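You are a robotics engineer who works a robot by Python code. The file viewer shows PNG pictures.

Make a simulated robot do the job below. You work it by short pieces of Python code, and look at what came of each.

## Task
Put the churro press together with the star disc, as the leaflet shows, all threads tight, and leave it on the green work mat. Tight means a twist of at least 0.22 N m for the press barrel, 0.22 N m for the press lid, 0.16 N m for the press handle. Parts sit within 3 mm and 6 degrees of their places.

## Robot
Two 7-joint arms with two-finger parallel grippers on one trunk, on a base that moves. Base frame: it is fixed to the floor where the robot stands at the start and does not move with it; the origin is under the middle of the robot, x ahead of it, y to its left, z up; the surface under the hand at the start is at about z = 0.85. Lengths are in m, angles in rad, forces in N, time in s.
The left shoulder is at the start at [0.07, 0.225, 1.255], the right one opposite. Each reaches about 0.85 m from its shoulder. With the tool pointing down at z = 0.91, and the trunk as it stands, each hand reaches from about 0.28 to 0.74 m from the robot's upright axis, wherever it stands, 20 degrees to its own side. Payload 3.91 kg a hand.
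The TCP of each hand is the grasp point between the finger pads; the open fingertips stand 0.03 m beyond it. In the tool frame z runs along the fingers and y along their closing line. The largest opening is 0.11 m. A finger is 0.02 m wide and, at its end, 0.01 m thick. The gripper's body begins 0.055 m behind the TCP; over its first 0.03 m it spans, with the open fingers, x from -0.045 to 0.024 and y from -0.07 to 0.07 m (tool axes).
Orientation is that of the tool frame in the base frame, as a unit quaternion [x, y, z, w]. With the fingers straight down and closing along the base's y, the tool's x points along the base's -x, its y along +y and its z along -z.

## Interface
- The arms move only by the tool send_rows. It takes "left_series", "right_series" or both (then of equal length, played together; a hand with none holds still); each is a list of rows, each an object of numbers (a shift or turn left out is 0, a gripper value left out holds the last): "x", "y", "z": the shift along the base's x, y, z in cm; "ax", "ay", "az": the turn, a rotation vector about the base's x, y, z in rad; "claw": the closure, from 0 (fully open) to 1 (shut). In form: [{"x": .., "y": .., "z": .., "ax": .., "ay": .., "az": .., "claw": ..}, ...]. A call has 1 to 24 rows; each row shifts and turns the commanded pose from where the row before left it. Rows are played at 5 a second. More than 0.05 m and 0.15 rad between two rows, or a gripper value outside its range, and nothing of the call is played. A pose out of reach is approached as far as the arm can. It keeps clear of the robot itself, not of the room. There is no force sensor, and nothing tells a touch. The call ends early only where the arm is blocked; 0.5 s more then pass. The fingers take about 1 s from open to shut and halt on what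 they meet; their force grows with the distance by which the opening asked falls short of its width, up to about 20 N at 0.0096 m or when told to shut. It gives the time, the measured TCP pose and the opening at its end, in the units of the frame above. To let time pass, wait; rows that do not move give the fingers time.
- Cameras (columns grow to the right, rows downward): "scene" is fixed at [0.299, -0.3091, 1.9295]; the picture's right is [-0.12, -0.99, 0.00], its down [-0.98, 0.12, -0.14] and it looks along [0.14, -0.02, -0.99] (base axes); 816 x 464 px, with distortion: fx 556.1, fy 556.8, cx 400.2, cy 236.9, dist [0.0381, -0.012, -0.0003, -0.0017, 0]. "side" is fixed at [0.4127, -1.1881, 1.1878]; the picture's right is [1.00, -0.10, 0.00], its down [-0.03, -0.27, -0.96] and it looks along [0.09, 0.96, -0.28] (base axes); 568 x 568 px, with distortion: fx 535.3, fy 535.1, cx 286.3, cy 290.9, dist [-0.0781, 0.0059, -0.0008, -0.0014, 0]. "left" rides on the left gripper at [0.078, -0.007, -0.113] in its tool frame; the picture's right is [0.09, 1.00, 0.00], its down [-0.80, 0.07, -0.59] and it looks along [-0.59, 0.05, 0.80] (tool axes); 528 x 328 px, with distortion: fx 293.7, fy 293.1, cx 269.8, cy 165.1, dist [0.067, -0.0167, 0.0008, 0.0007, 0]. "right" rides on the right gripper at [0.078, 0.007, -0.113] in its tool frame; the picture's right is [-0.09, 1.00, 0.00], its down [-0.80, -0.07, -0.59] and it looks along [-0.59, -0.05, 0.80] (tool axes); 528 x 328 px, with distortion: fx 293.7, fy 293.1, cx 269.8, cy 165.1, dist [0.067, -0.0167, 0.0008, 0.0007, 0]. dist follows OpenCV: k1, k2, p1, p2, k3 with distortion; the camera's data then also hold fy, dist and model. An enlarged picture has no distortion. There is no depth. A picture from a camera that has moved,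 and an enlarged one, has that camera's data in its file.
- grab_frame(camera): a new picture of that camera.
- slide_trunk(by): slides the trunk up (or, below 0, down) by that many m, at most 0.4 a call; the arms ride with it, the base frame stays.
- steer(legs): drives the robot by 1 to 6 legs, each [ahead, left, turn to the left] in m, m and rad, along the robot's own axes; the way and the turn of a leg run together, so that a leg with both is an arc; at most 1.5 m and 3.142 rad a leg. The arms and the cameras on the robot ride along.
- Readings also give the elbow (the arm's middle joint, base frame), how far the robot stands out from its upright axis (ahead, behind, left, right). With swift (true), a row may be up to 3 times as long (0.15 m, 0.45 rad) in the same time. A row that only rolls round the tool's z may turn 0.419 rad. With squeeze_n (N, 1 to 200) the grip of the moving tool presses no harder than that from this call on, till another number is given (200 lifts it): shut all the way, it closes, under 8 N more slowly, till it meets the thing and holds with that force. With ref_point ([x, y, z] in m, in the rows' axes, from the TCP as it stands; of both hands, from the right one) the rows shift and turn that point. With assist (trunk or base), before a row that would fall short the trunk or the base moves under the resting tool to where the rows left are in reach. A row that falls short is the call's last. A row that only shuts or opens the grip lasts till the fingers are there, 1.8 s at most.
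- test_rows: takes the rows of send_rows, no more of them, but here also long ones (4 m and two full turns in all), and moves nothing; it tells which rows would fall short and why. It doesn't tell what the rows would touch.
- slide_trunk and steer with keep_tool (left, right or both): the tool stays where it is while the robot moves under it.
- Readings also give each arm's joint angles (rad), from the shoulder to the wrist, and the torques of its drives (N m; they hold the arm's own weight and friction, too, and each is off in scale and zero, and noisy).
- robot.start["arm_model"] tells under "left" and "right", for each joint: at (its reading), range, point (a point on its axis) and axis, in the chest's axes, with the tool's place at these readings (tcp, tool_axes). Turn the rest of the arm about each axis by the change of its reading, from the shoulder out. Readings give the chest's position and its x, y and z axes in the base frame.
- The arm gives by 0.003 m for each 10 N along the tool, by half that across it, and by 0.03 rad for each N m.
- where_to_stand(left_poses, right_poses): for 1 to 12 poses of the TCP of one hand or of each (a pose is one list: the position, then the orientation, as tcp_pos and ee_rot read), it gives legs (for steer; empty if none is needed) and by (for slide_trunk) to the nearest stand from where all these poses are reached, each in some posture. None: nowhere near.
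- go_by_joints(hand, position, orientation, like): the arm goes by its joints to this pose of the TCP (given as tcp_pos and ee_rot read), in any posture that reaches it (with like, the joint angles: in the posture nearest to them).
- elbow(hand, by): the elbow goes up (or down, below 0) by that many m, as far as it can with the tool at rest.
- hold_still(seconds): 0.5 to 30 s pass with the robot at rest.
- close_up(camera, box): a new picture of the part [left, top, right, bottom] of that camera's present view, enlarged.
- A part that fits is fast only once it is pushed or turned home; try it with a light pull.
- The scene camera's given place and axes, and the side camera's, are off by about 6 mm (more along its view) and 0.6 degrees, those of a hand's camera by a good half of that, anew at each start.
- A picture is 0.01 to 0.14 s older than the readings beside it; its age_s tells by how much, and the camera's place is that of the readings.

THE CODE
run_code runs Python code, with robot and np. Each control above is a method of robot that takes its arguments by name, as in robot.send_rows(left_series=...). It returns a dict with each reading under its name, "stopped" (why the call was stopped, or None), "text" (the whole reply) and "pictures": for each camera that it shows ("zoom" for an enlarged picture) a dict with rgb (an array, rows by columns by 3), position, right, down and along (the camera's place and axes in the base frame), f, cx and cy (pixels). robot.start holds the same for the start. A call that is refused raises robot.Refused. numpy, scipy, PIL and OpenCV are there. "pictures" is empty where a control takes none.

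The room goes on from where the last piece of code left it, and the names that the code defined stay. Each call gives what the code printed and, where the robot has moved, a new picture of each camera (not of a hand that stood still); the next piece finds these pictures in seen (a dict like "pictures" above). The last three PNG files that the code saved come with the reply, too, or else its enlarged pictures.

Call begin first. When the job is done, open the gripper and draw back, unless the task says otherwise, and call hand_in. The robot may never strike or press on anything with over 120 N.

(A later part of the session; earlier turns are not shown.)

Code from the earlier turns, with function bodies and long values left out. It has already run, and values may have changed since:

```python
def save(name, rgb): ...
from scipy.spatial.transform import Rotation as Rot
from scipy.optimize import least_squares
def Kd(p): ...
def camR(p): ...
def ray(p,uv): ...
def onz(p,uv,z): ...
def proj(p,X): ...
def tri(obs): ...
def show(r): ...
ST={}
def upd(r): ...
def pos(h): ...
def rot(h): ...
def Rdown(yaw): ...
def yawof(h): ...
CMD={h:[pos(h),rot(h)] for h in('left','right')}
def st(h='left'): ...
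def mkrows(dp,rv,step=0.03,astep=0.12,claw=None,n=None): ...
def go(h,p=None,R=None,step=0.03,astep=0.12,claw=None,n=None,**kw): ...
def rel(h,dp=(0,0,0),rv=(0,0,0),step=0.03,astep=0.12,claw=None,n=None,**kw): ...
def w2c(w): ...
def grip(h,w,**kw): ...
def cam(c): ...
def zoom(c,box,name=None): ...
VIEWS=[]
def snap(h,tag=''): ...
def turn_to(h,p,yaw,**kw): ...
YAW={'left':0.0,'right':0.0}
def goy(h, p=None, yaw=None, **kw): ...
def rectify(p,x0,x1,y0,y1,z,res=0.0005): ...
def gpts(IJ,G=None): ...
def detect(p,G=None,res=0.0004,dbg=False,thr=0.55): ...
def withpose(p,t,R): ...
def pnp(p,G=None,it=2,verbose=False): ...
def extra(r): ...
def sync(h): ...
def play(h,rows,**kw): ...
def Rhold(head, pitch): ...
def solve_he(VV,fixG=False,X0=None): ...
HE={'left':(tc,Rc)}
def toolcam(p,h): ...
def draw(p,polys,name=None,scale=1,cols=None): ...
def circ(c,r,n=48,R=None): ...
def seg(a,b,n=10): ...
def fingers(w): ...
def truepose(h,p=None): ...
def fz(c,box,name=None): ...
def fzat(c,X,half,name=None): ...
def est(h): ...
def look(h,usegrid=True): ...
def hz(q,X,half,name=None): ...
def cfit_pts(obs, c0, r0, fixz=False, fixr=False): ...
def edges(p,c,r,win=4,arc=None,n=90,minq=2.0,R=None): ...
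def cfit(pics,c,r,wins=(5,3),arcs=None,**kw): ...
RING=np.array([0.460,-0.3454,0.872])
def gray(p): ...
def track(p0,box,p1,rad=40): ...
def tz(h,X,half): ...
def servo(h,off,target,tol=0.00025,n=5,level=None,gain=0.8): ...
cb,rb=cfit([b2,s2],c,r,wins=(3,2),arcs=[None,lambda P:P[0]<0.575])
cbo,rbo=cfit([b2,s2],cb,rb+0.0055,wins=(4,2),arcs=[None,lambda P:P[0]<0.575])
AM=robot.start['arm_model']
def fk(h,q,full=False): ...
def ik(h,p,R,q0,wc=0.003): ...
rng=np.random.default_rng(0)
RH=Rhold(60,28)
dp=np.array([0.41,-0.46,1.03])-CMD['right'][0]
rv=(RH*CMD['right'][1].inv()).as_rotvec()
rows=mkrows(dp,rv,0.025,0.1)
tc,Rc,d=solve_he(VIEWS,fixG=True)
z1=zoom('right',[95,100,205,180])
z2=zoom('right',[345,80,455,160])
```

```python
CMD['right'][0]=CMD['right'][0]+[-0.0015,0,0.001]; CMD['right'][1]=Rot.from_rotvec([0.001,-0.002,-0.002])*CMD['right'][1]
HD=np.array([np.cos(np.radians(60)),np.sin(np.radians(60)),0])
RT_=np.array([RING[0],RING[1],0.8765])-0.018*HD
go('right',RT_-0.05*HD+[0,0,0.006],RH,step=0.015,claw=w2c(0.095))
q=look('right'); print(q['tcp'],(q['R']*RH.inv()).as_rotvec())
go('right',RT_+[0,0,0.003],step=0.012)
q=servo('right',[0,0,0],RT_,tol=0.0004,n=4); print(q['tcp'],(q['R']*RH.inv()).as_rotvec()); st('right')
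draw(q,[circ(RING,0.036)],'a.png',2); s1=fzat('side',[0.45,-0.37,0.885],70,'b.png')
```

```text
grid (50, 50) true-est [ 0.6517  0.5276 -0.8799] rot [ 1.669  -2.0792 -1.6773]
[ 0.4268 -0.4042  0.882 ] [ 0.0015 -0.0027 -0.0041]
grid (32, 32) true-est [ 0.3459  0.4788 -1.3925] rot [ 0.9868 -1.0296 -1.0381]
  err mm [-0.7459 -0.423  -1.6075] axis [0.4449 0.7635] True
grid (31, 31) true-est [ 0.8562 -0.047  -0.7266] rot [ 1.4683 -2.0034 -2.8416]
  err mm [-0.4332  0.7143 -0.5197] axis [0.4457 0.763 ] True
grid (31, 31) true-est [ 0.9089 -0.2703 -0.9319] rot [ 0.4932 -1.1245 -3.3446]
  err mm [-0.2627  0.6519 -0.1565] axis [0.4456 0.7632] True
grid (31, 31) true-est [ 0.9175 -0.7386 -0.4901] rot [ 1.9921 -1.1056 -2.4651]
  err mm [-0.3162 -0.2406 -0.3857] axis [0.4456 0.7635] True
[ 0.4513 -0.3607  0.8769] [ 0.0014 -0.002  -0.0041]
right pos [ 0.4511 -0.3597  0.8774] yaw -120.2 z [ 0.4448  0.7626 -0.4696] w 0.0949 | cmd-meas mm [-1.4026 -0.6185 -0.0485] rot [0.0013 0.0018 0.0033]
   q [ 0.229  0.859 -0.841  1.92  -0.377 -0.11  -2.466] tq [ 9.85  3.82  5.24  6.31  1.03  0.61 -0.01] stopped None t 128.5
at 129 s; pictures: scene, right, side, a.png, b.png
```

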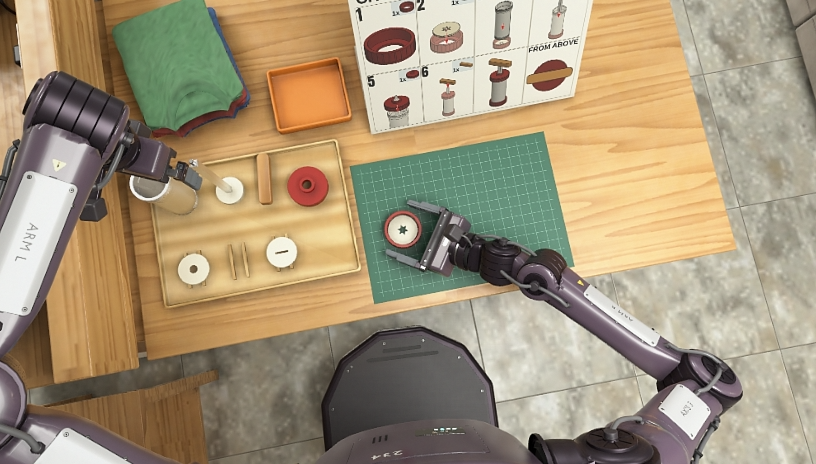

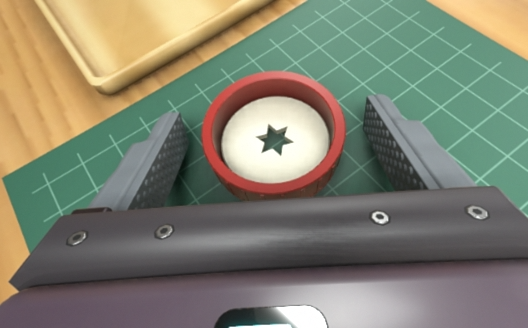

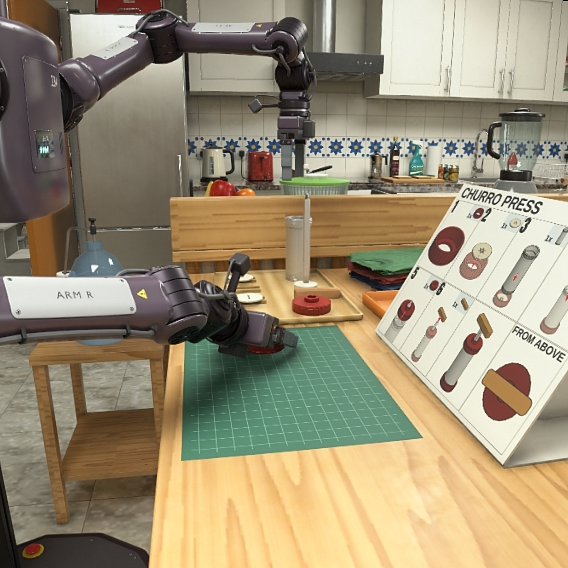

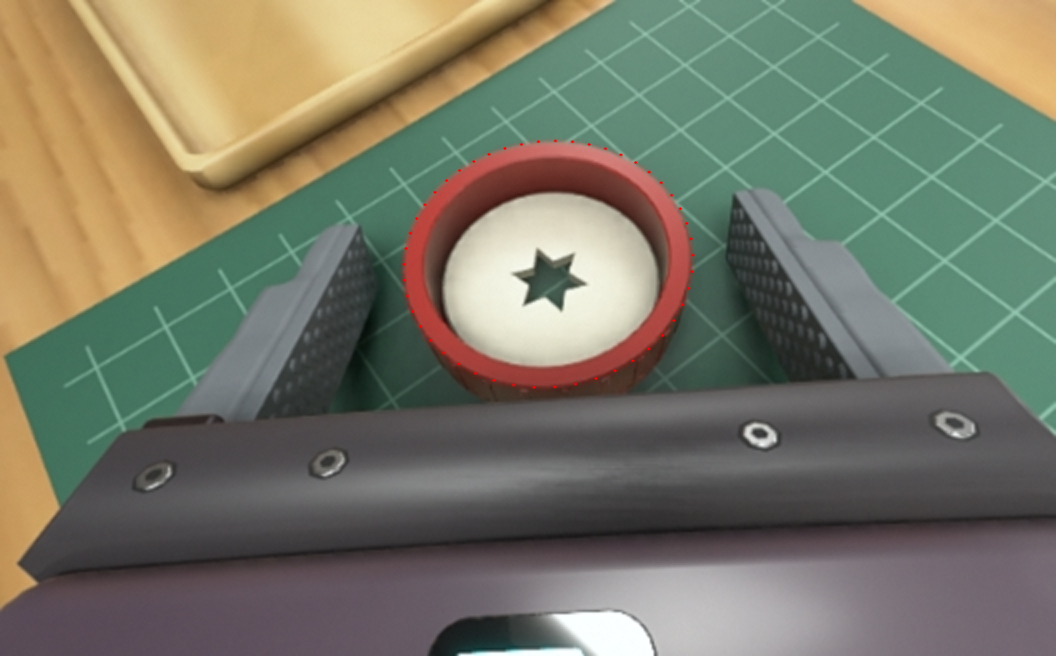

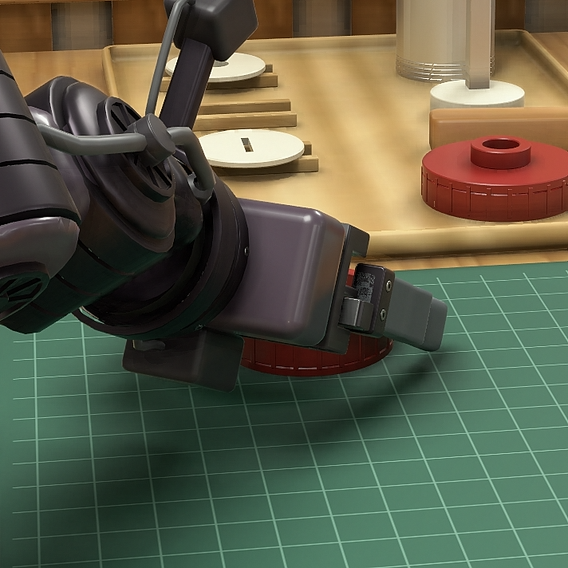

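```python
grip('right',0.076); grip('right',0.0,squeeze_n=200); st('right')
q=look('right'); h1=hz(q,RING,90)
ci,ri=cfit([h1],RING,0.0308,fixz=True); co,ro=cfit([h1],RING,0.036,fixz=True)
draw(h1,[circ(ci,ri),circ(co,ro)],'a.png',2)
goy('left',[0.5698,0.0772,1.13],-90,claw=w2c(0.085))
goy('left',[0.5698,0.0772,1.055],step=0.02); st()
q2=look('left',False); b2=hz(q2,[0.57,0.077,1.004],110); s2=fzat('side',[0.57,0.077,1.02],47)
cb,rb=cfit([b2,s2],cb,rb,wins=(6,3),arcs=[None,lambda P:P[0]<0.575])
cbo,rbo=cfit([b2,s2],cb,rbo,wins=(4,2),arcs=[None,lambda P:P[0]<0.575])
draw(b2,[circ(cb,rb),circ(cbo,rbo)],'b.png',2);
```

```text
right pos [ 0.4506 -0.3603  0.8768] yaw -120.0 z [ 0.4405  0.7644 -0.4707] w 0.0701 | cmd-meas mm [-0.9026 -0.0185  0.5515] rot [-0.     -0.0029  0.0005]
   q [ 0.234  0.86  -0.841  1.918 -0.387 -0.106 -2.459] tq [ 9.49  4.15  5.51  6.55  1.18  0.77 -0.01] stopped None t 130.5
grid (36, 36) true-est [ 0.8779 -0.4557 -0.3596] rot [-0.4752  2.6533  2.3771]
circle [ 0.4596 -0.3458  0.872 ] dia 0.0613 err 0.74 [77]
circle [ 0.4596 -0.3455  0.872 ] dia 0.0713 err 0.26 [70]
left pos [0.5687 0.0775 1.0544] yaw -89.7 z [ 0.0014  0.0014 -1.    ] w 0.0847 | cmd-meas mm [ 1.1 -0.3  0.6] rot [0.0041 0.0004 0.0004]
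   q [ 2.178  0.705 -2.487  1.251 -1.237  0.574  0.44 ] tq [17.57 -3.03  4.66 -3.73 -0.33 -0.07  0.1 ] stopped None t 134.8
circle [0.5691 0.0772 1.0036] dia 0.0559 err 0.69 [90, 44]
circle [0.569  0.0775 1.0042] dia 0.0651 err 0.57 [87, 39]
at 135 s; pictures: scene, right, left, side, a.png, b.png
```

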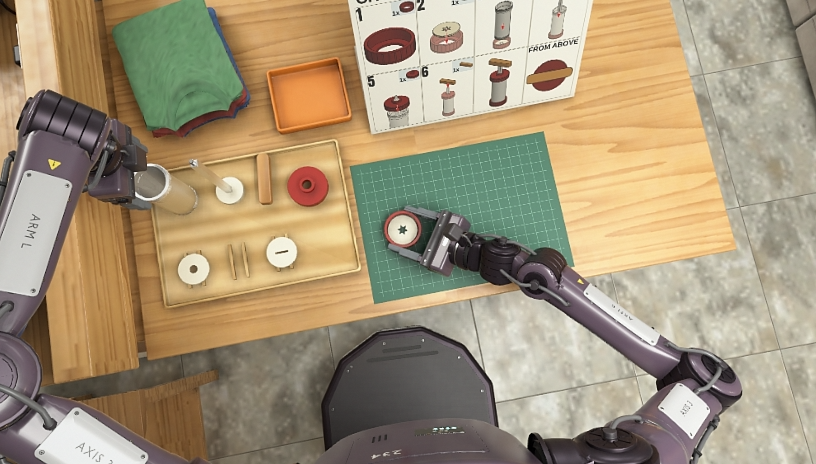

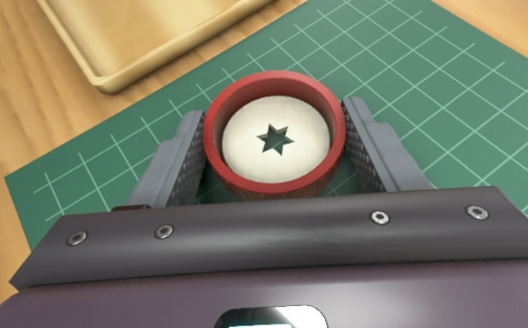

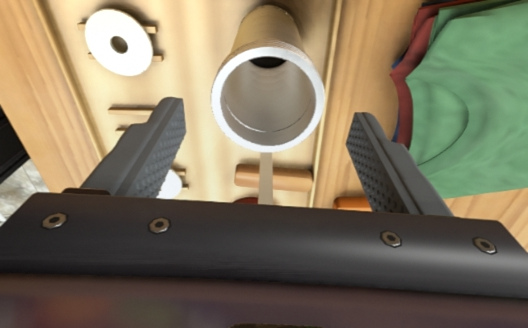

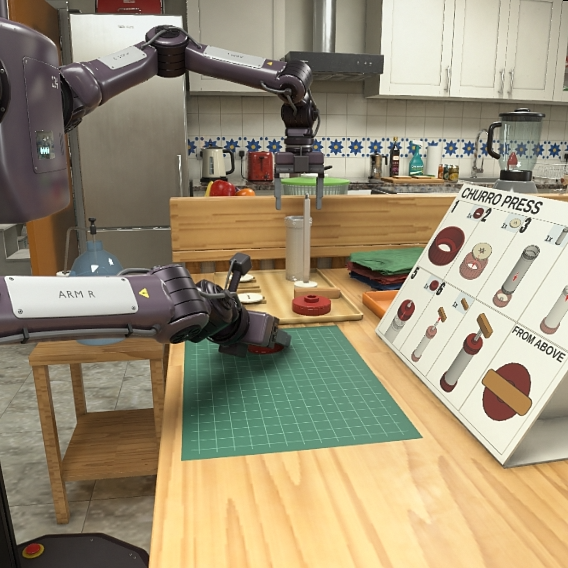

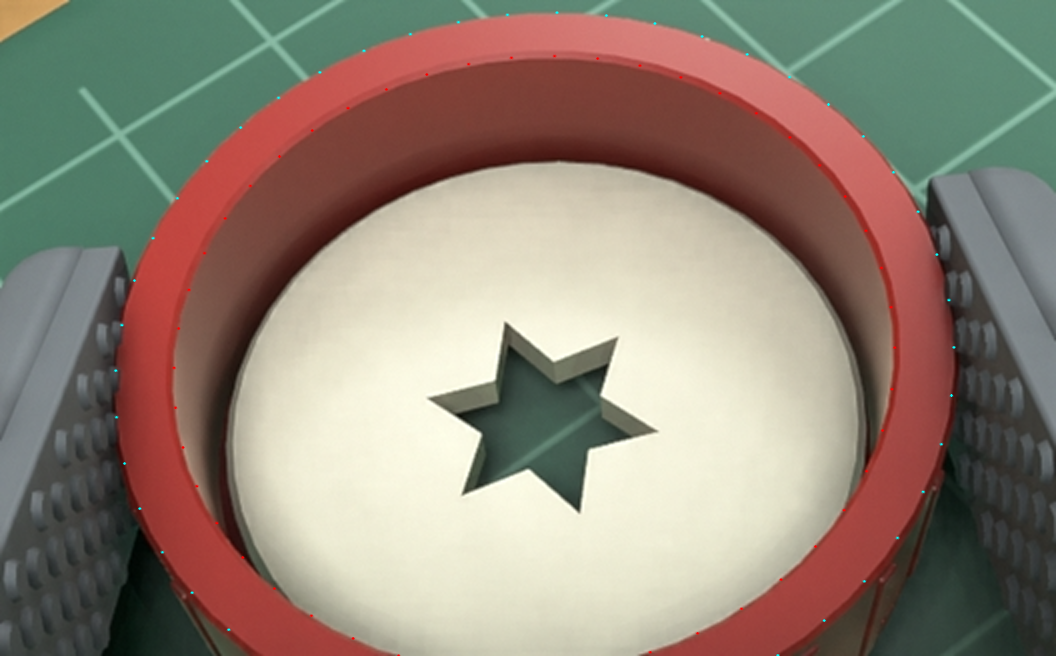

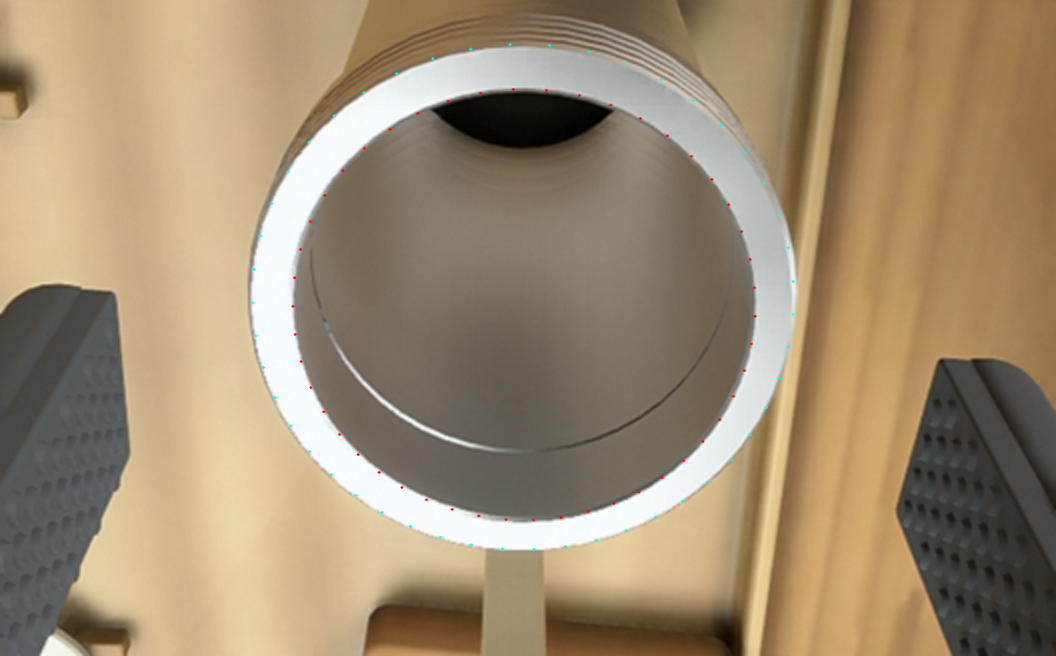

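```python
RING=np.array([0.4597,-0.3455,0.872])
goy('left',[0.5692,0.0774,1.005],step=0.012); st()
def barrel_in_tool(z0,c0=(0,0)):
    t1=tz('left',[0,0,z0],125)
    c,r=cfit([t1],np.array([c0[0],c0[1],z0]),0.0278,wins=(8,3),fixr=True)
    c2,r2=cfit([t1],c,0.0326,wins=(4,2),fixr=True)
    return t1,(c+c2)/2
t1,c=barrel_in_tool(0.001); draw(t1,[circ(c,0.0278),circ(c,0.0326)],'a.png',2); print(c)
```

```text
left pos [0.5671 0.0789 1.005 ] yaw -89.7 z [ 0.0028  0.0028 -1.    ] w 0.0847 | cmd-meas mm [ 2.1 -1.5  0. ] rot [0.0027 0.0018 0.0004]
   q [ 2.042  0.752 -2.393  1.244 -1.206  0.469  0.445] tq [16.68 -2.56  6.46 -3.82 -0.24 -0.06  0.11] stopped None t 136.1
circle [-0.0005  0.0006  0.0004] dia 0.0556 err 0.80 [90]
circle [-0.0011  0.0004  0.0011] dia 0.0652 err 0.18 [78]
[-0.0008  0.0005  0.0008]
at 136 s; pictures: scene, left, side, a.png
```

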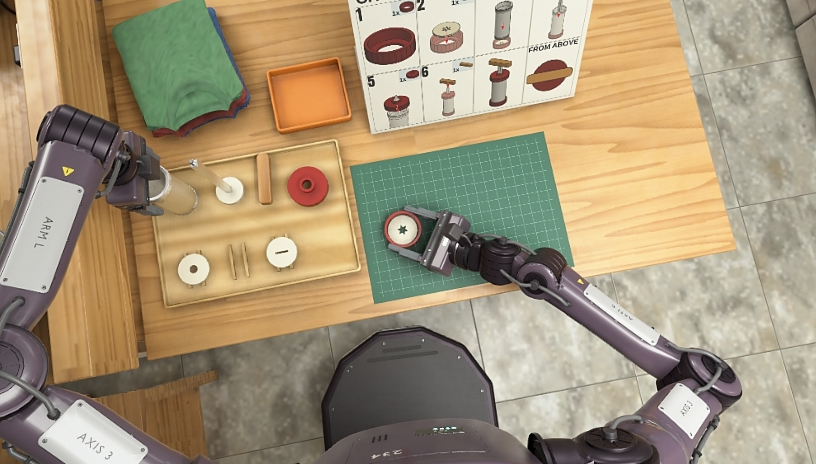

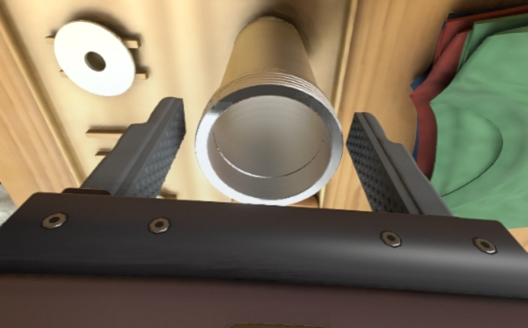

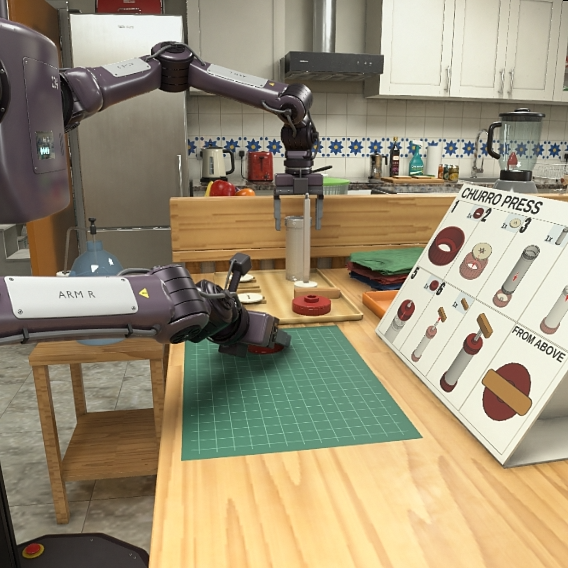

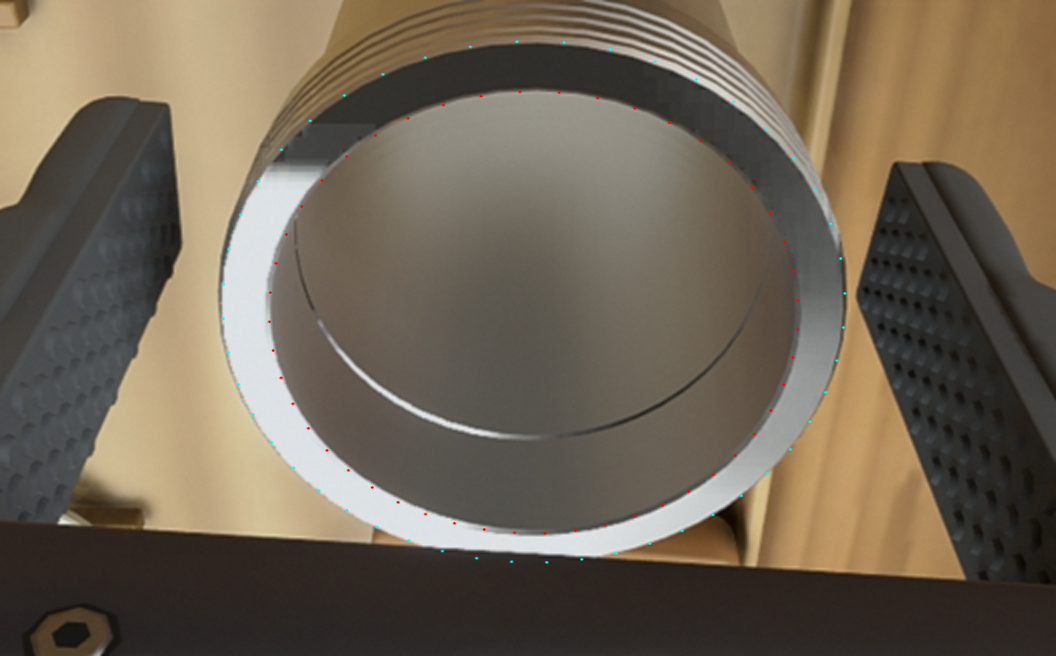

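```python
rel('left',rot('left').apply([c[0],c[1],0])); t1,c=barrel_in_tool(0.001)
if np.abs(c[:2]).max()>0.0005:
    rel('left',rot('left').apply([c[0],c[1],0])); t1,c=barrel_in_tool(0.001)
grip('left',0.070); grip('left',0.0,squeeze_n=7.5); grip('left',0.0,squeeze_n=200); st()
rel('left',[0,0,0.01],n=2); rel('left',[0,0,0.05],step=0.015); st()
t1,c=barrel_in_tool(0.001); print(c)
s3=fzat('side',[0.57,0.077,0.99],60,'b.png')
```

```text
circle [0.0003 0.     0.0006] dia 0.0556 err 0.73 [90]
circle [-0.0004 -0.0002  0.0012] dia 0.0652 err 0.18 [84]
left pos [0.5698 0.0767 1.0044] yaw -89.7 z [-0.      0.0057 -1.    ] w 0.0653 | cmd-meas mm [-0.1274 -0.0686  0.5992] rot [-0.0002 -0.001   0.0003]
   q [ 2.037  0.744 -2.391  1.237 -1.211  0.469  0.445] tq [17.4  -1.99  5.86 -3.62 -0.17  0.12 -0.01] stopped None t 140.3
left pos [0.569  0.0775 1.0646] yaw -89.6 z [-0.0014  0.0042 -1.    ] w 0.0653 | cmd-meas mm [ 0.6726 -0.8686  0.3992] rot [ 0.0013 -0.0024 -0.0011]
   q [ 2.145  0.726 -2.384  1.211 -1.337  0.527  0.38 ] tq [18.04 -4.36  5.27 -4.12 -0.34  0.01  0.05] stopped None t 142.2
circle [0.0005 0.0002 0.0006] dia 0.0556 err 0.83 [90]
circle [-0.0001  0.      0.0012] dia 0.0652 err 0.16 [86]
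[0.0002 0.0001 0.0009]
at 142 s; pictures: scene, left, side, b.png
```

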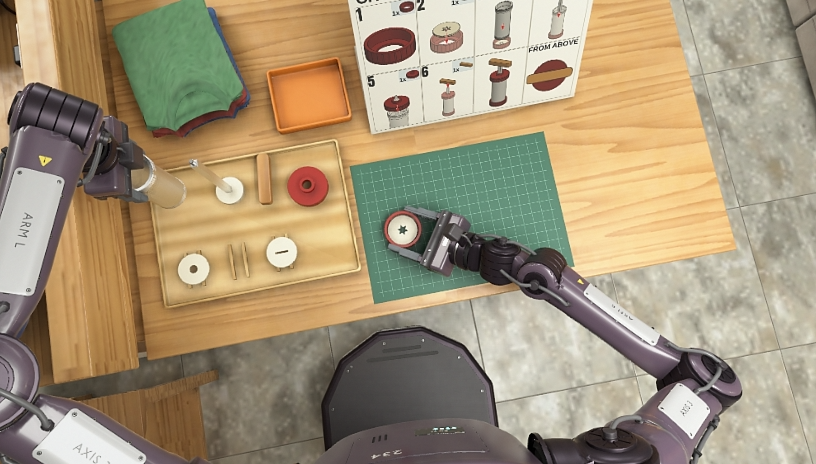

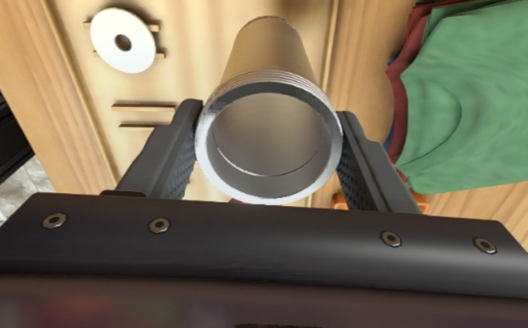

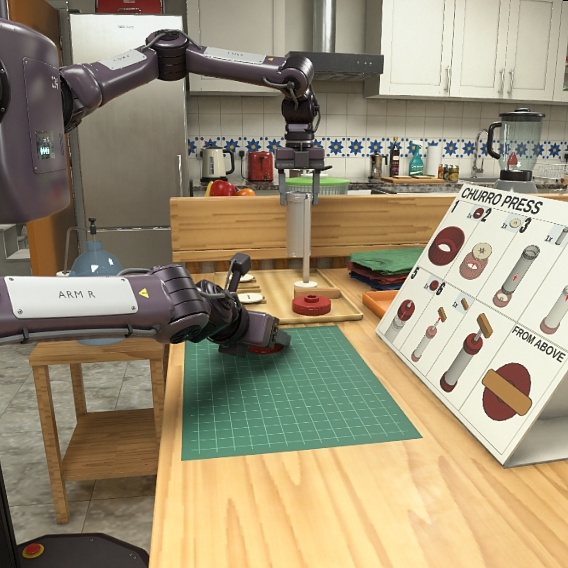

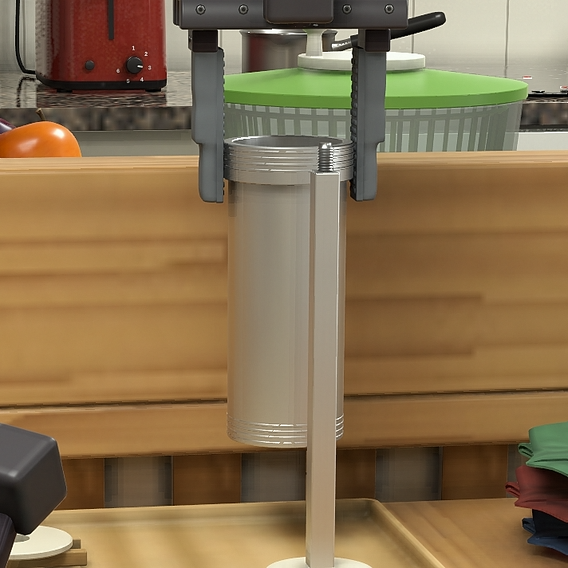

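```python
goy('left',[0.45,0.06,1.065],step=0.025)
goy('left',[0.45,-0.14,1.065],step=0.03)
goy('left',[0.4597,-0.28,1.06],-20,step=0.025)
goy('left',[0.4597,-0.3455,1.05],step=0.015); st()
ql=look('left'); print(ql['tcp'],ql['R'].as_matrix()[:,2])
qr=look('right'); h1=hz(qr,RING+[0,0,0.015],130); s3=fzat('side',[0.46,-0.345,0.97],80)
BB=np.array([0,0,0.151]); bb=ql['tcp']+ql['R'].apply(BB); bt=ql['tcp']+ql['R'].apply([0,0,0.001]); print(bb)
draw(h1,[circ(bb,0.030),circ(RING,0.0308)],'a.png',2); draw(s3,[circ(bb,0.03),circ(bt,0.0328)],'b.png',2);
```

```text
left pos [ 0.4586 -0.3455  1.0489] yaw -19.7 z [-0.0052  0.005  -1.    ] w 0.0653 | cmd-meas mm [1.1 0.  1.1] rot [-0.0022 -0.0004  0.0007]
   q [ 2.025  0.101 -1.922  1.593 -1.26   0.443  2.707] tq [16.48  5.63  6.63 -3.08 -0.32  0.02 -0.03] stopped None t 150.4
grid (43, 43) true-est [-0.1957 -0.2659 -0.1187] rot [ 0.4346 -0.1113 -0.4143]
[ 0.459  -0.3458  1.0493] [-0.0049  0.0043 -1.    ]
grid (27, 27) true-est [ 0.3677 -1.0415 -0.6735] rot [1.5572 2.5819 2.2035]
[ 0.4582 -0.3451  0.8983]
at 150 s; pictures: scene, left, side, a.png, b.png
```

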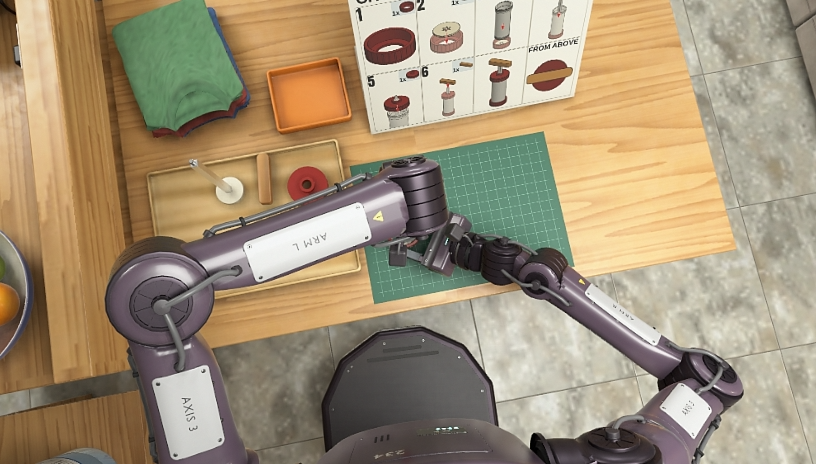

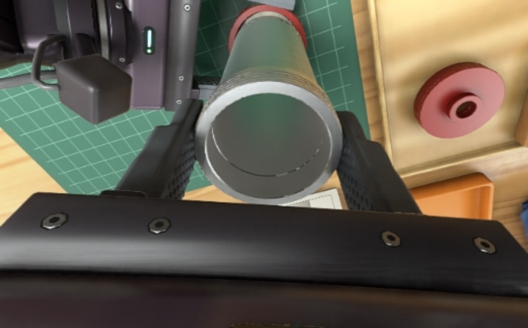

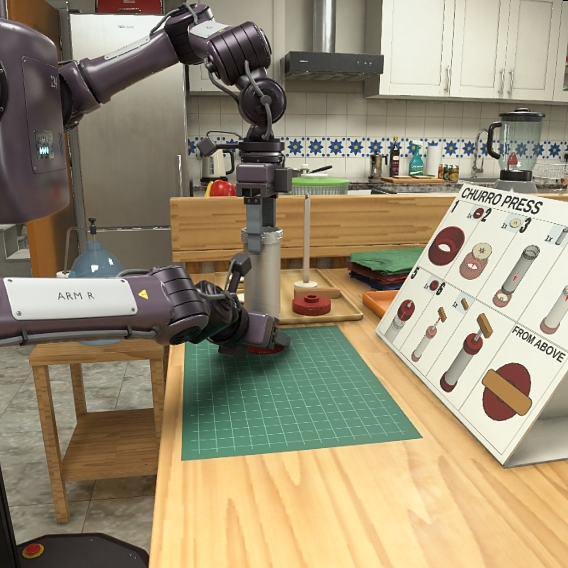

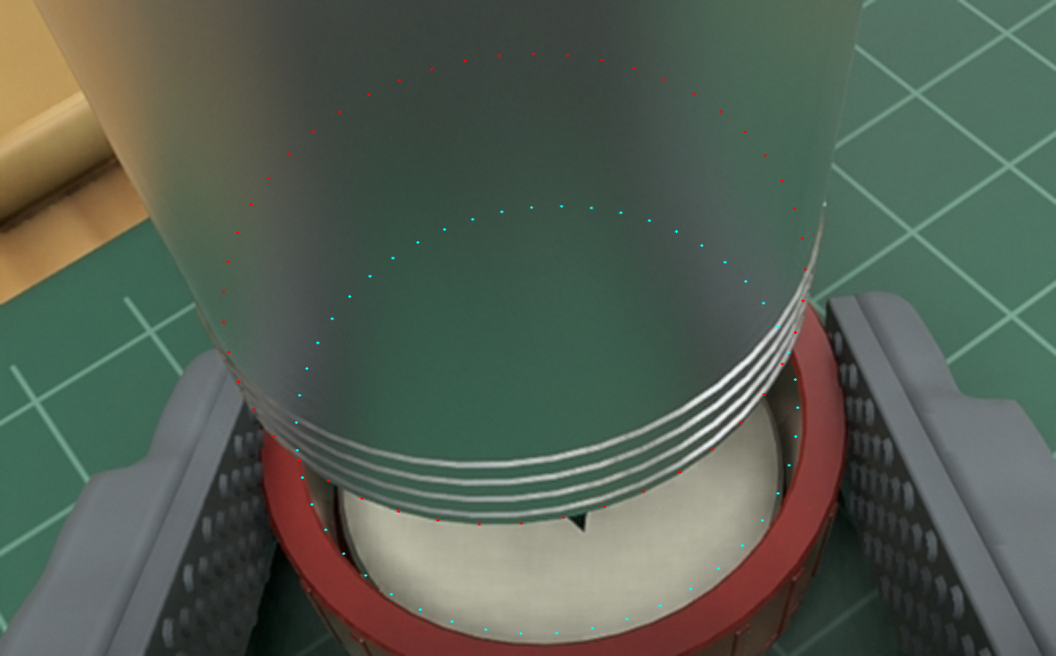

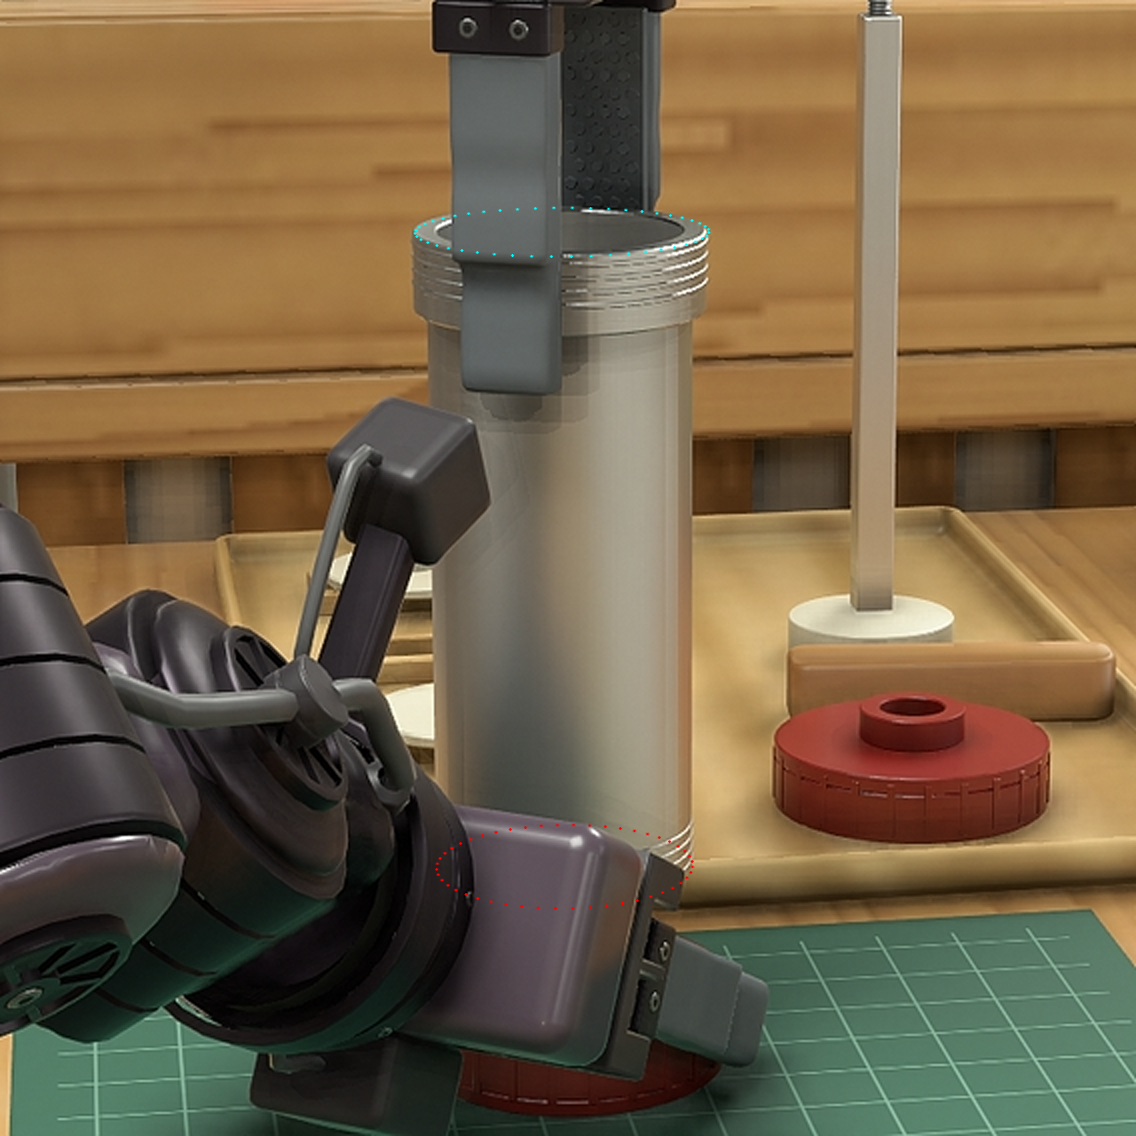

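```python
QR=q  # right camera pose from the clear view
def rz(X,half,name=None): return hz(QR,X,half,name)
rel('left',rv=[-0.004,-0.004,0])
rel('left',[0.0005,0,-0.02],step=0.01)
ql=servo('left',BB,[RING[0],RING[1],0.875],tol=0.0003,n=5)
bb=ql['tcp']+ql['R'].apply(BB)
h1=rz(RING,100)
near=lambda P:np.dot(P[:2]-RING[:2],HD[:2])<-0.004
c1,_=cfit([h1],RING,0.0357,wins=(4,2),fixz=True,fixr=True,arcs=[near])
draw(h1,[circ(bb,0.030),circ(RING,0.0308),circ(RING,0.0357)],'a.png',2)
l1=hz(ql,RING,50); draw(l1,[circ(bb,0.030),circ(RING,0.0308),circ(RING,0.0357)],'b.png',2);
```

```text
grid (34, 34) true-est [ 0.5363  0.2122 -0.5472] rot [ 1.6926 -1.191  -0.5297]
  err mm [-1.7777 -0.0748 -2.8537] axis [0.0029 0.0017] True
grid (33, 33) true-est [ 0.5378  0.8622 -1.0282] rot [ 2.384  -2.0626 -0.5605]
  err mm [ 0.428  -0.6418 -0.3965] axis [0.0038 0.0024] True
grid (33, 33) true-est [0.5096 0.1241 0.0688] rot [ 1.7757 -2.7814 -0.4877]
  err mm [-0.0246  0.019   0.0654] axis [0.0035 0.002 ] True
circle [ 0.4597 -0.3454  0.872 ] dia 0.0714 err 0.10 [25]
at 153 s; pictures: scene, left, side, a.png, b.png
```

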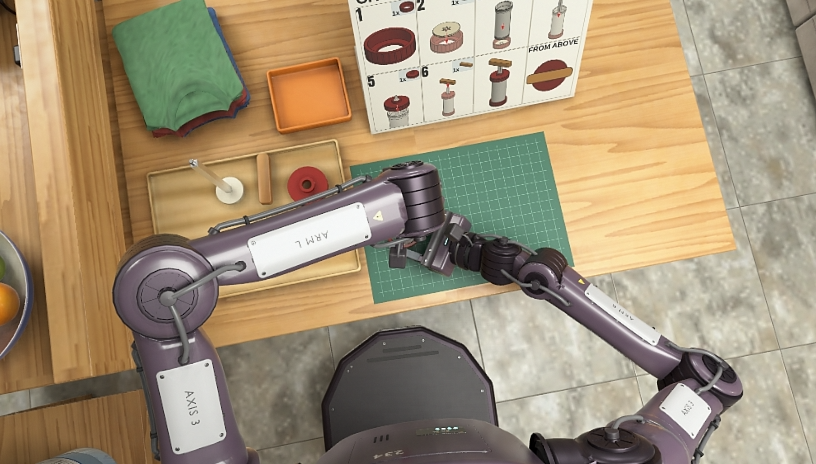

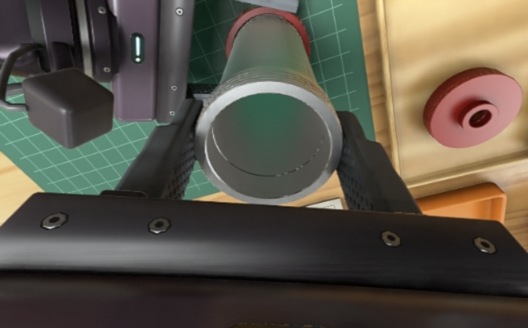

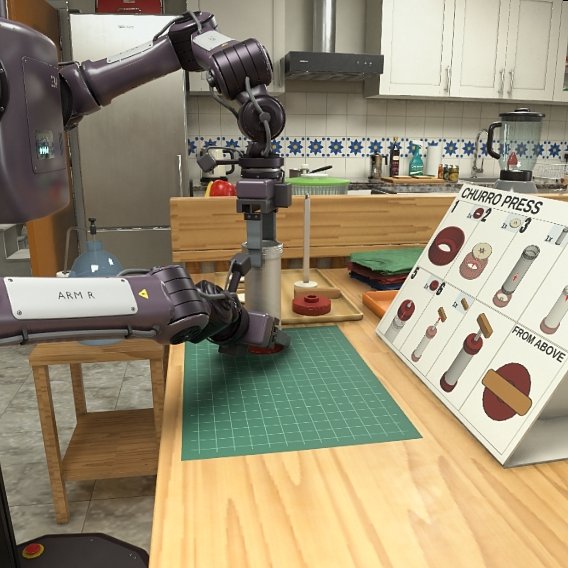

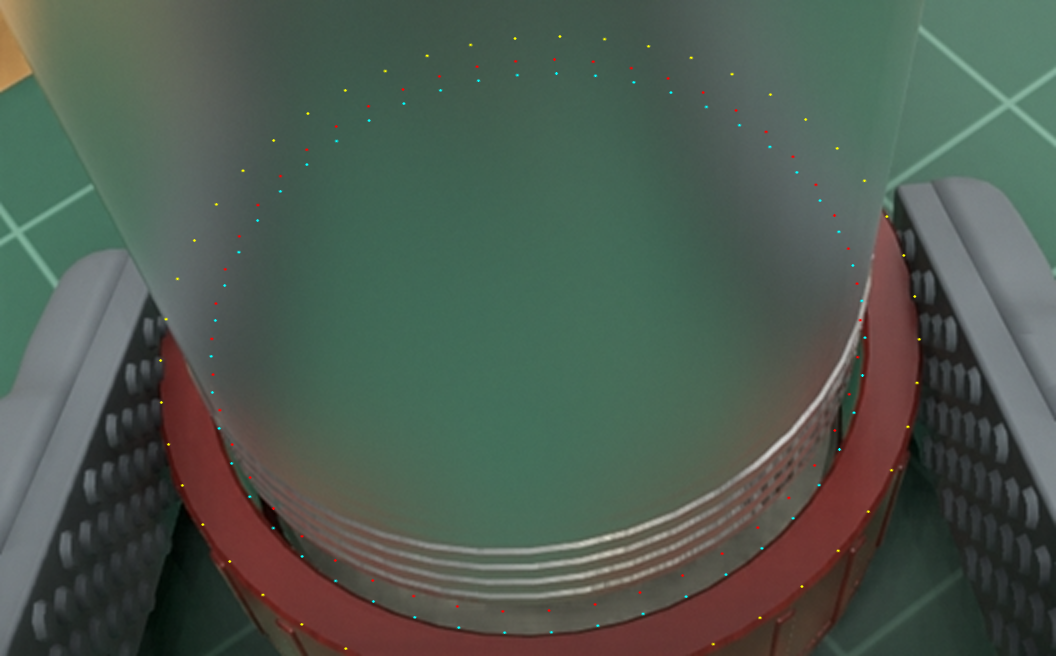

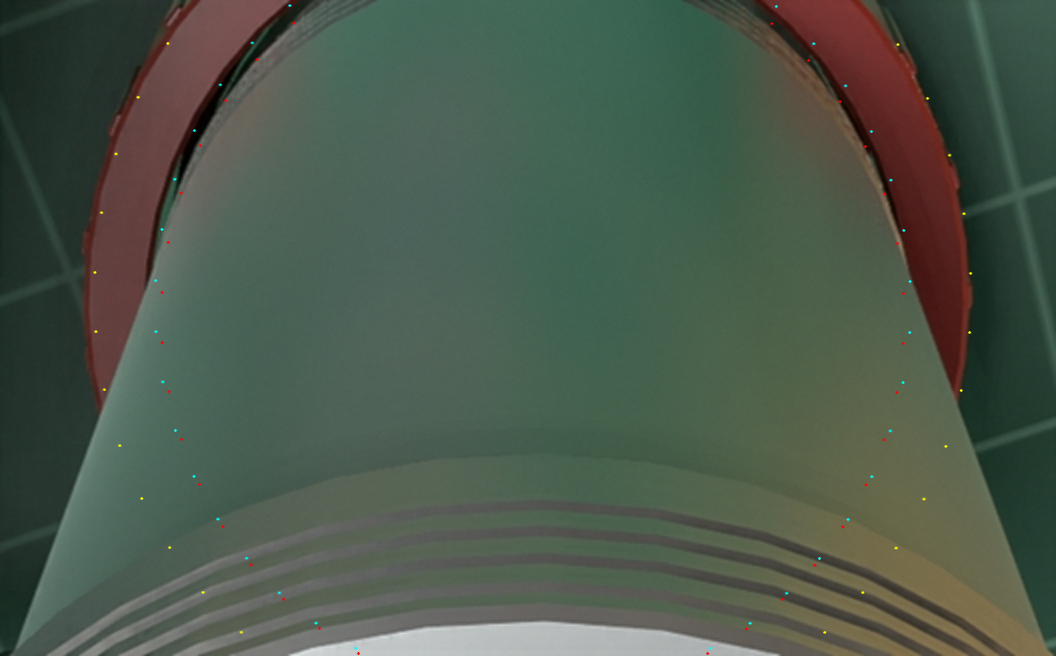

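```python
import io,contextlib
def qlook(h):
    with contextlib.redirect_stdout(io.StringIO()): q=look(h)
    return q
def rep(off,h='left'):
    q=qlook(h); X=q['tcp']+q['R'].apply(off); y=q['R'].as_matrix()[:,1]
    print('cmd z %.4f'%CMD[h][0][2],'true-cmd z %.2f'%((q['tcp'][2]-CMD[h][0][2])*1e3),'pt',X,'axis',q['R'].as_matrix()[:2,2],'yaw %.1f'%np.degrees(np.arctan2(-y[0],y[1])),q['grid'],'tq',np.array(ST[h+'_joint torques'])[[0,1,3,6]],'w',ST[h+'_width'])
    return q
rel('left',[0.0001,-0.0005,0]); ql=rep(BB)
for k in range(9):
    rel('left',[0,0,-0.002]); ql=rep(BB)
    if ql['tcp'][2]-CMD['left'][0][2]>0.0012: break
h1=rz(RING,100); draw(h1,[circ(RING,0.0308),circ(RING,0.0357)],'a.png',2);
```

```text
cmd z 1.0268 true-cmd z -0.96 pt [ 0.4596 -0.346   0.8749] axis [0.004  0.0022] yaw -19.7 True tq [16.67  5.18 -2.52 -0.03] w 0.0653
cmd z 1.0248 true-cmd z -0.91 pt [ 0.4596 -0.3462  0.8729] axis [0.0034 0.0019] yaw -19.7 True tq [16.51  4.82 -2.94  0.11] w 0.0653
cmd z 1.0228 true-cmd z -0.91 pt [ 0.4598 -0.3467  0.8709] axis [0.0028 0.0018] yaw -19.7 True tq [16.25  4.61 -3.08  0.05] w 0.0653
cmd z 1.0208 true-cmd z -0.98 pt [ 0.4596 -0.3466  0.8688] axis [0.004  0.0031] yaw -19.7 True tq [16.34  4.59 -3.83  0.03] w 0.0653
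cmd z 1.0188 true-cmd z -0.34 pt [ 0.4598 -0.3463  0.8675] axis [0.0047 0.0025] yaw -19.7 True tq [15.34  5.25 -2.16  0.  ] w 0.0653
cmd z 1.0168 true-cmd z 1.58 pt [ 0.4598 -0.3464  0.8674] axis [0.0031 0.0013] yaw -19.7 True tq [14.43  4.65 -2.39  0.1 ] w 0.0653
at 156 s; pictures: scene, left, side, a.png
```

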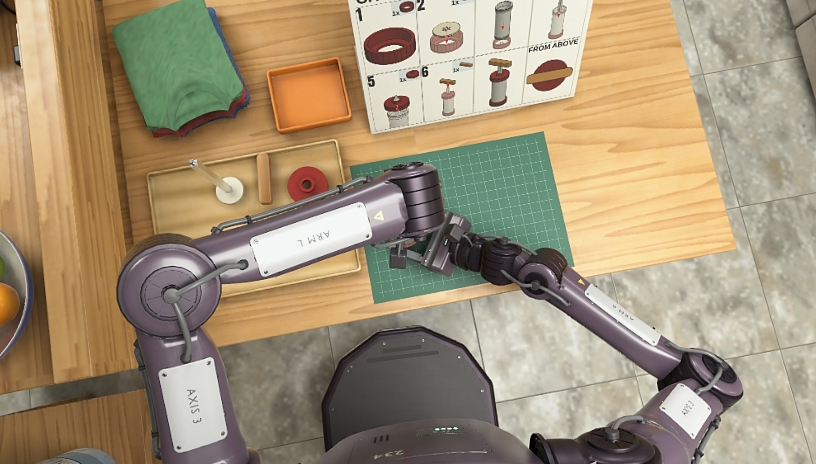

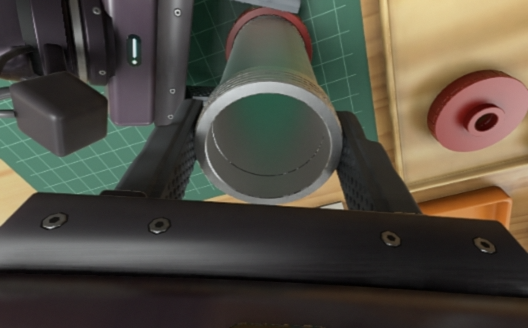

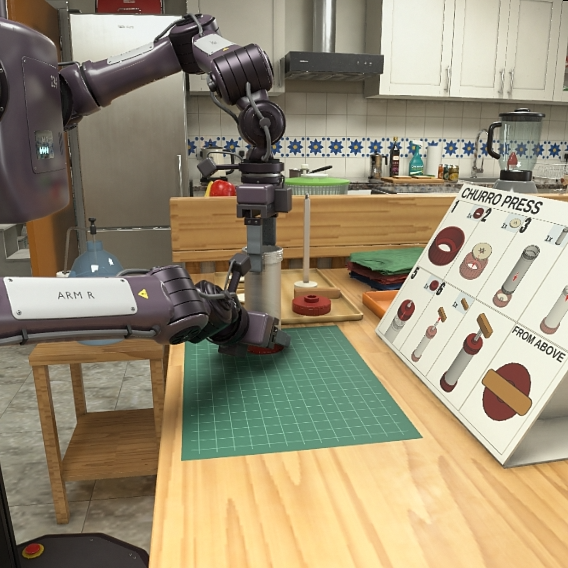

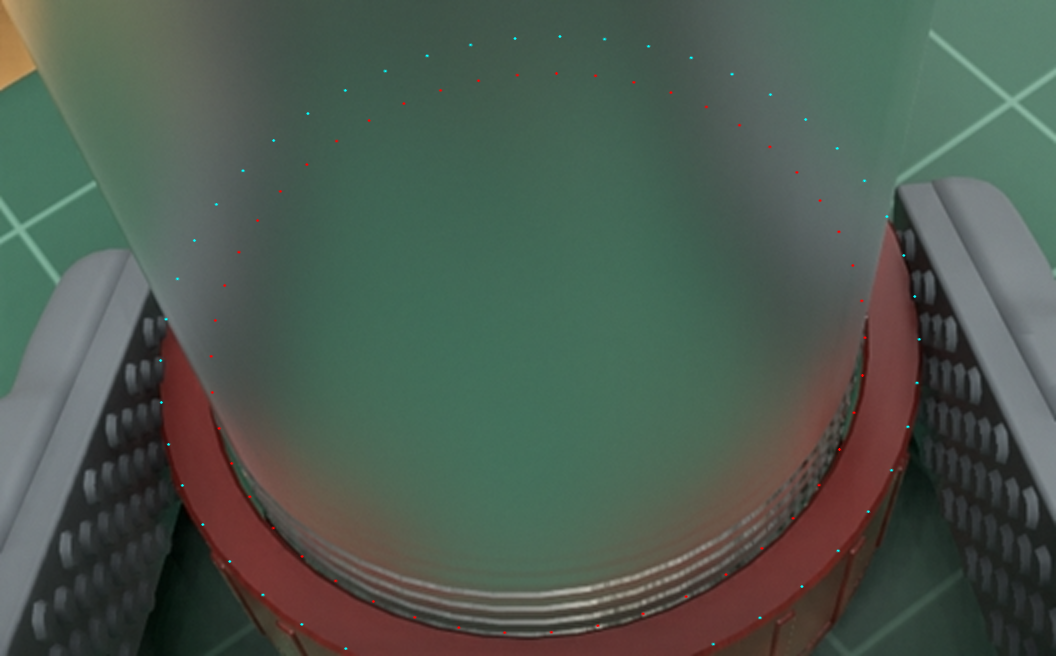

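```python
def turn(deg,dz=0.0,astep=0.13,**kw):
    r=rel('left',[0,0,dz],[0,0,np.radians(deg)],astep=astep,**kw); YAW['left']+=deg; return r
grip('left',0.0,squeeze_n=12)
for k in range(4):
    turn(-22.5); ql=rep(BB)
```

```text
cmd z 1.0168 true-cmd z 1.34 pt [ 0.4598 -0.3468  0.8672] axis [ 0.0025 -0.0011] yaw -41.5 True tq [14.42  4.07 -1.64  0.03] w 0.0654
cmd z 1.0168 true-cmd z 1.11 pt [ 0.4597 -0.3471  0.8669] axis [ 0.0009 -0.0026] yaw -64.2 True tq [15.07  4.77 -2.77  0.  ] w 0.0654
cmd z 1.0168 true-cmd z 0.96 pt [ 0.4594 -0.3473  0.8668] axis [ 0.0003 -0.0016] yaw -86.5 True tq [14.16  4.55 -2.48 -0.05] w 0.0654
cmd z 1.0168 true-cmd z 0.77 pt [ 0.459  -0.3476  0.8666] axis [-0.0013 -0.0038] yaw -109.1 True tq [14.66  5.49 -2.72 -0.05] w 0.0654
at 161 s; pictures: scene, left, side
```

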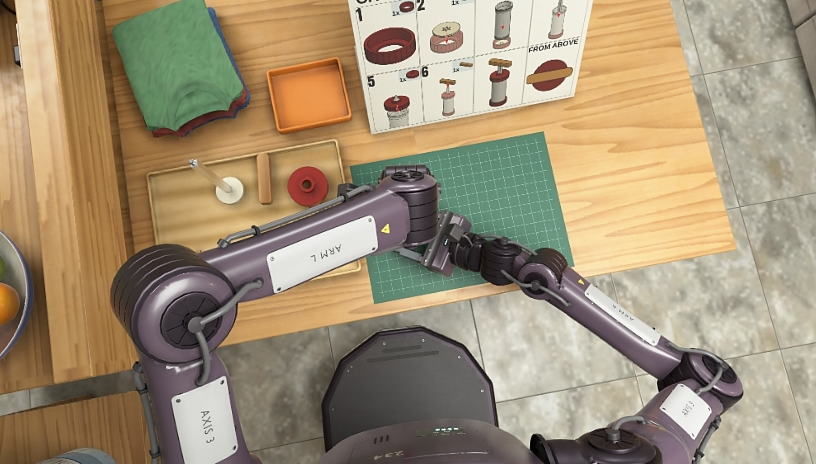

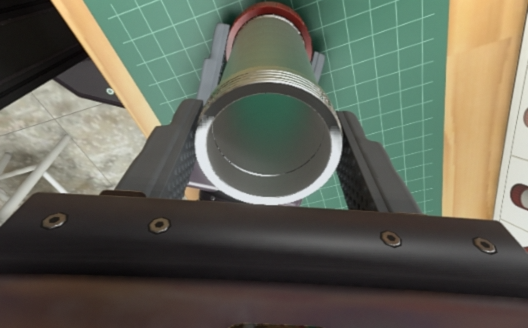

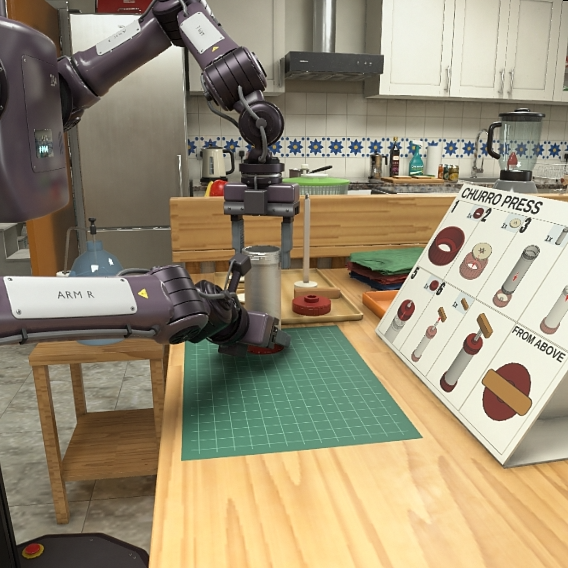

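```python
def ringchk():
    h1=rz(RING,100)
    with contextlib.redirect_stdout(io.StringIO()):
        c1,_=cfit([h1],RING,0.0357,wins=(4,2),fixz=True,fixr=True,arcs=[near])
    return h1
h0=ringchk()
print(robot.test_rows(left_series=mkrows(np.array([0,0,-0.002]),np.array([0,0,np.radians(-220)]),n=24))['text'])
for k in range(5):
    turn(-44,-0.003*44/360); ql=rep(BB)
st(); st('right')
h1=ringchk(); save('a.png',np.vstack([h0['rgb'],h1['rgb']]))
```

```text
every row is in reach
cmd z 1.0165 true-cmd z 0.67 pt [ 0.4588 -0.347   0.8661] axis [-0.003   0.0001] yaw -152.8 True tq [13.89  5.98 -3.36 -0.01] w 0.0654
cmd z 1.0161 true-cmd z 0.55 pt [ 0.4586 -0.3464  0.8656] axis [-0.      0.0009] yaw 163.3 True tq [13.22  5.56 -3.48 -0.03] w 0.0654
cmd z 1.0157 true-cmd z 0.59 pt [ 0.4586 -0.3456  0.8653] axis [0.0002 0.0041] yaw 119.3 True tq [13.11  6.36 -3.57  0.01] w 0.0653
cmd z 1.0154 true-cmd z 0.58 pt [ 0.4592 -0.3454  0.8649] axis [0.0044 0.0036] yaw 74.7 True tq [12.78  6.21 -3.55  0.02] w 0.0653
cmd z 1.0150 true-cmd z 0.47 pt [ 0.4599 -0.3457  0.8645] axis [0.0059 0.0009] yaw 31.0 True tq [13.29  6.29 -2.99 -0.05] w 0.0653
left pos [ 0.46   -0.3473  1.0145] yaw 30.6 z [ 0.0053  0.0035 -1.    ] w 0.0653 | cmd-meas mm [-1.1352  0.7118  0.4958] rot [-0.0049  0.0049 -0.0045]
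   q [ 2.276 -0.082 -2.335  1.686 -0.681  0.606 -2.409] tq [13.29  6.29  2.47 -2.99 -0.27  0.35 -0.05] stopped None t 168.9
right pos [ 0.4513 -0.3614  0.877 ] yaw -119.8 z [ 0.4374  0.7654 -0.4722] w 0.07 | cmd-meas mm [-1.6026  1.0815  0.3515] rot [ 0.0021 -0.0024 -0.0039]
   q [ 0.236  0.857 -0.845  1.916 -0.386 -0.11  -2.464] tq [10.27  4.05  6.58  7.2   1.67  0.95  0.11] stopped None t 168.9
at 169 s; pictures: scene, left, side, a.png
```

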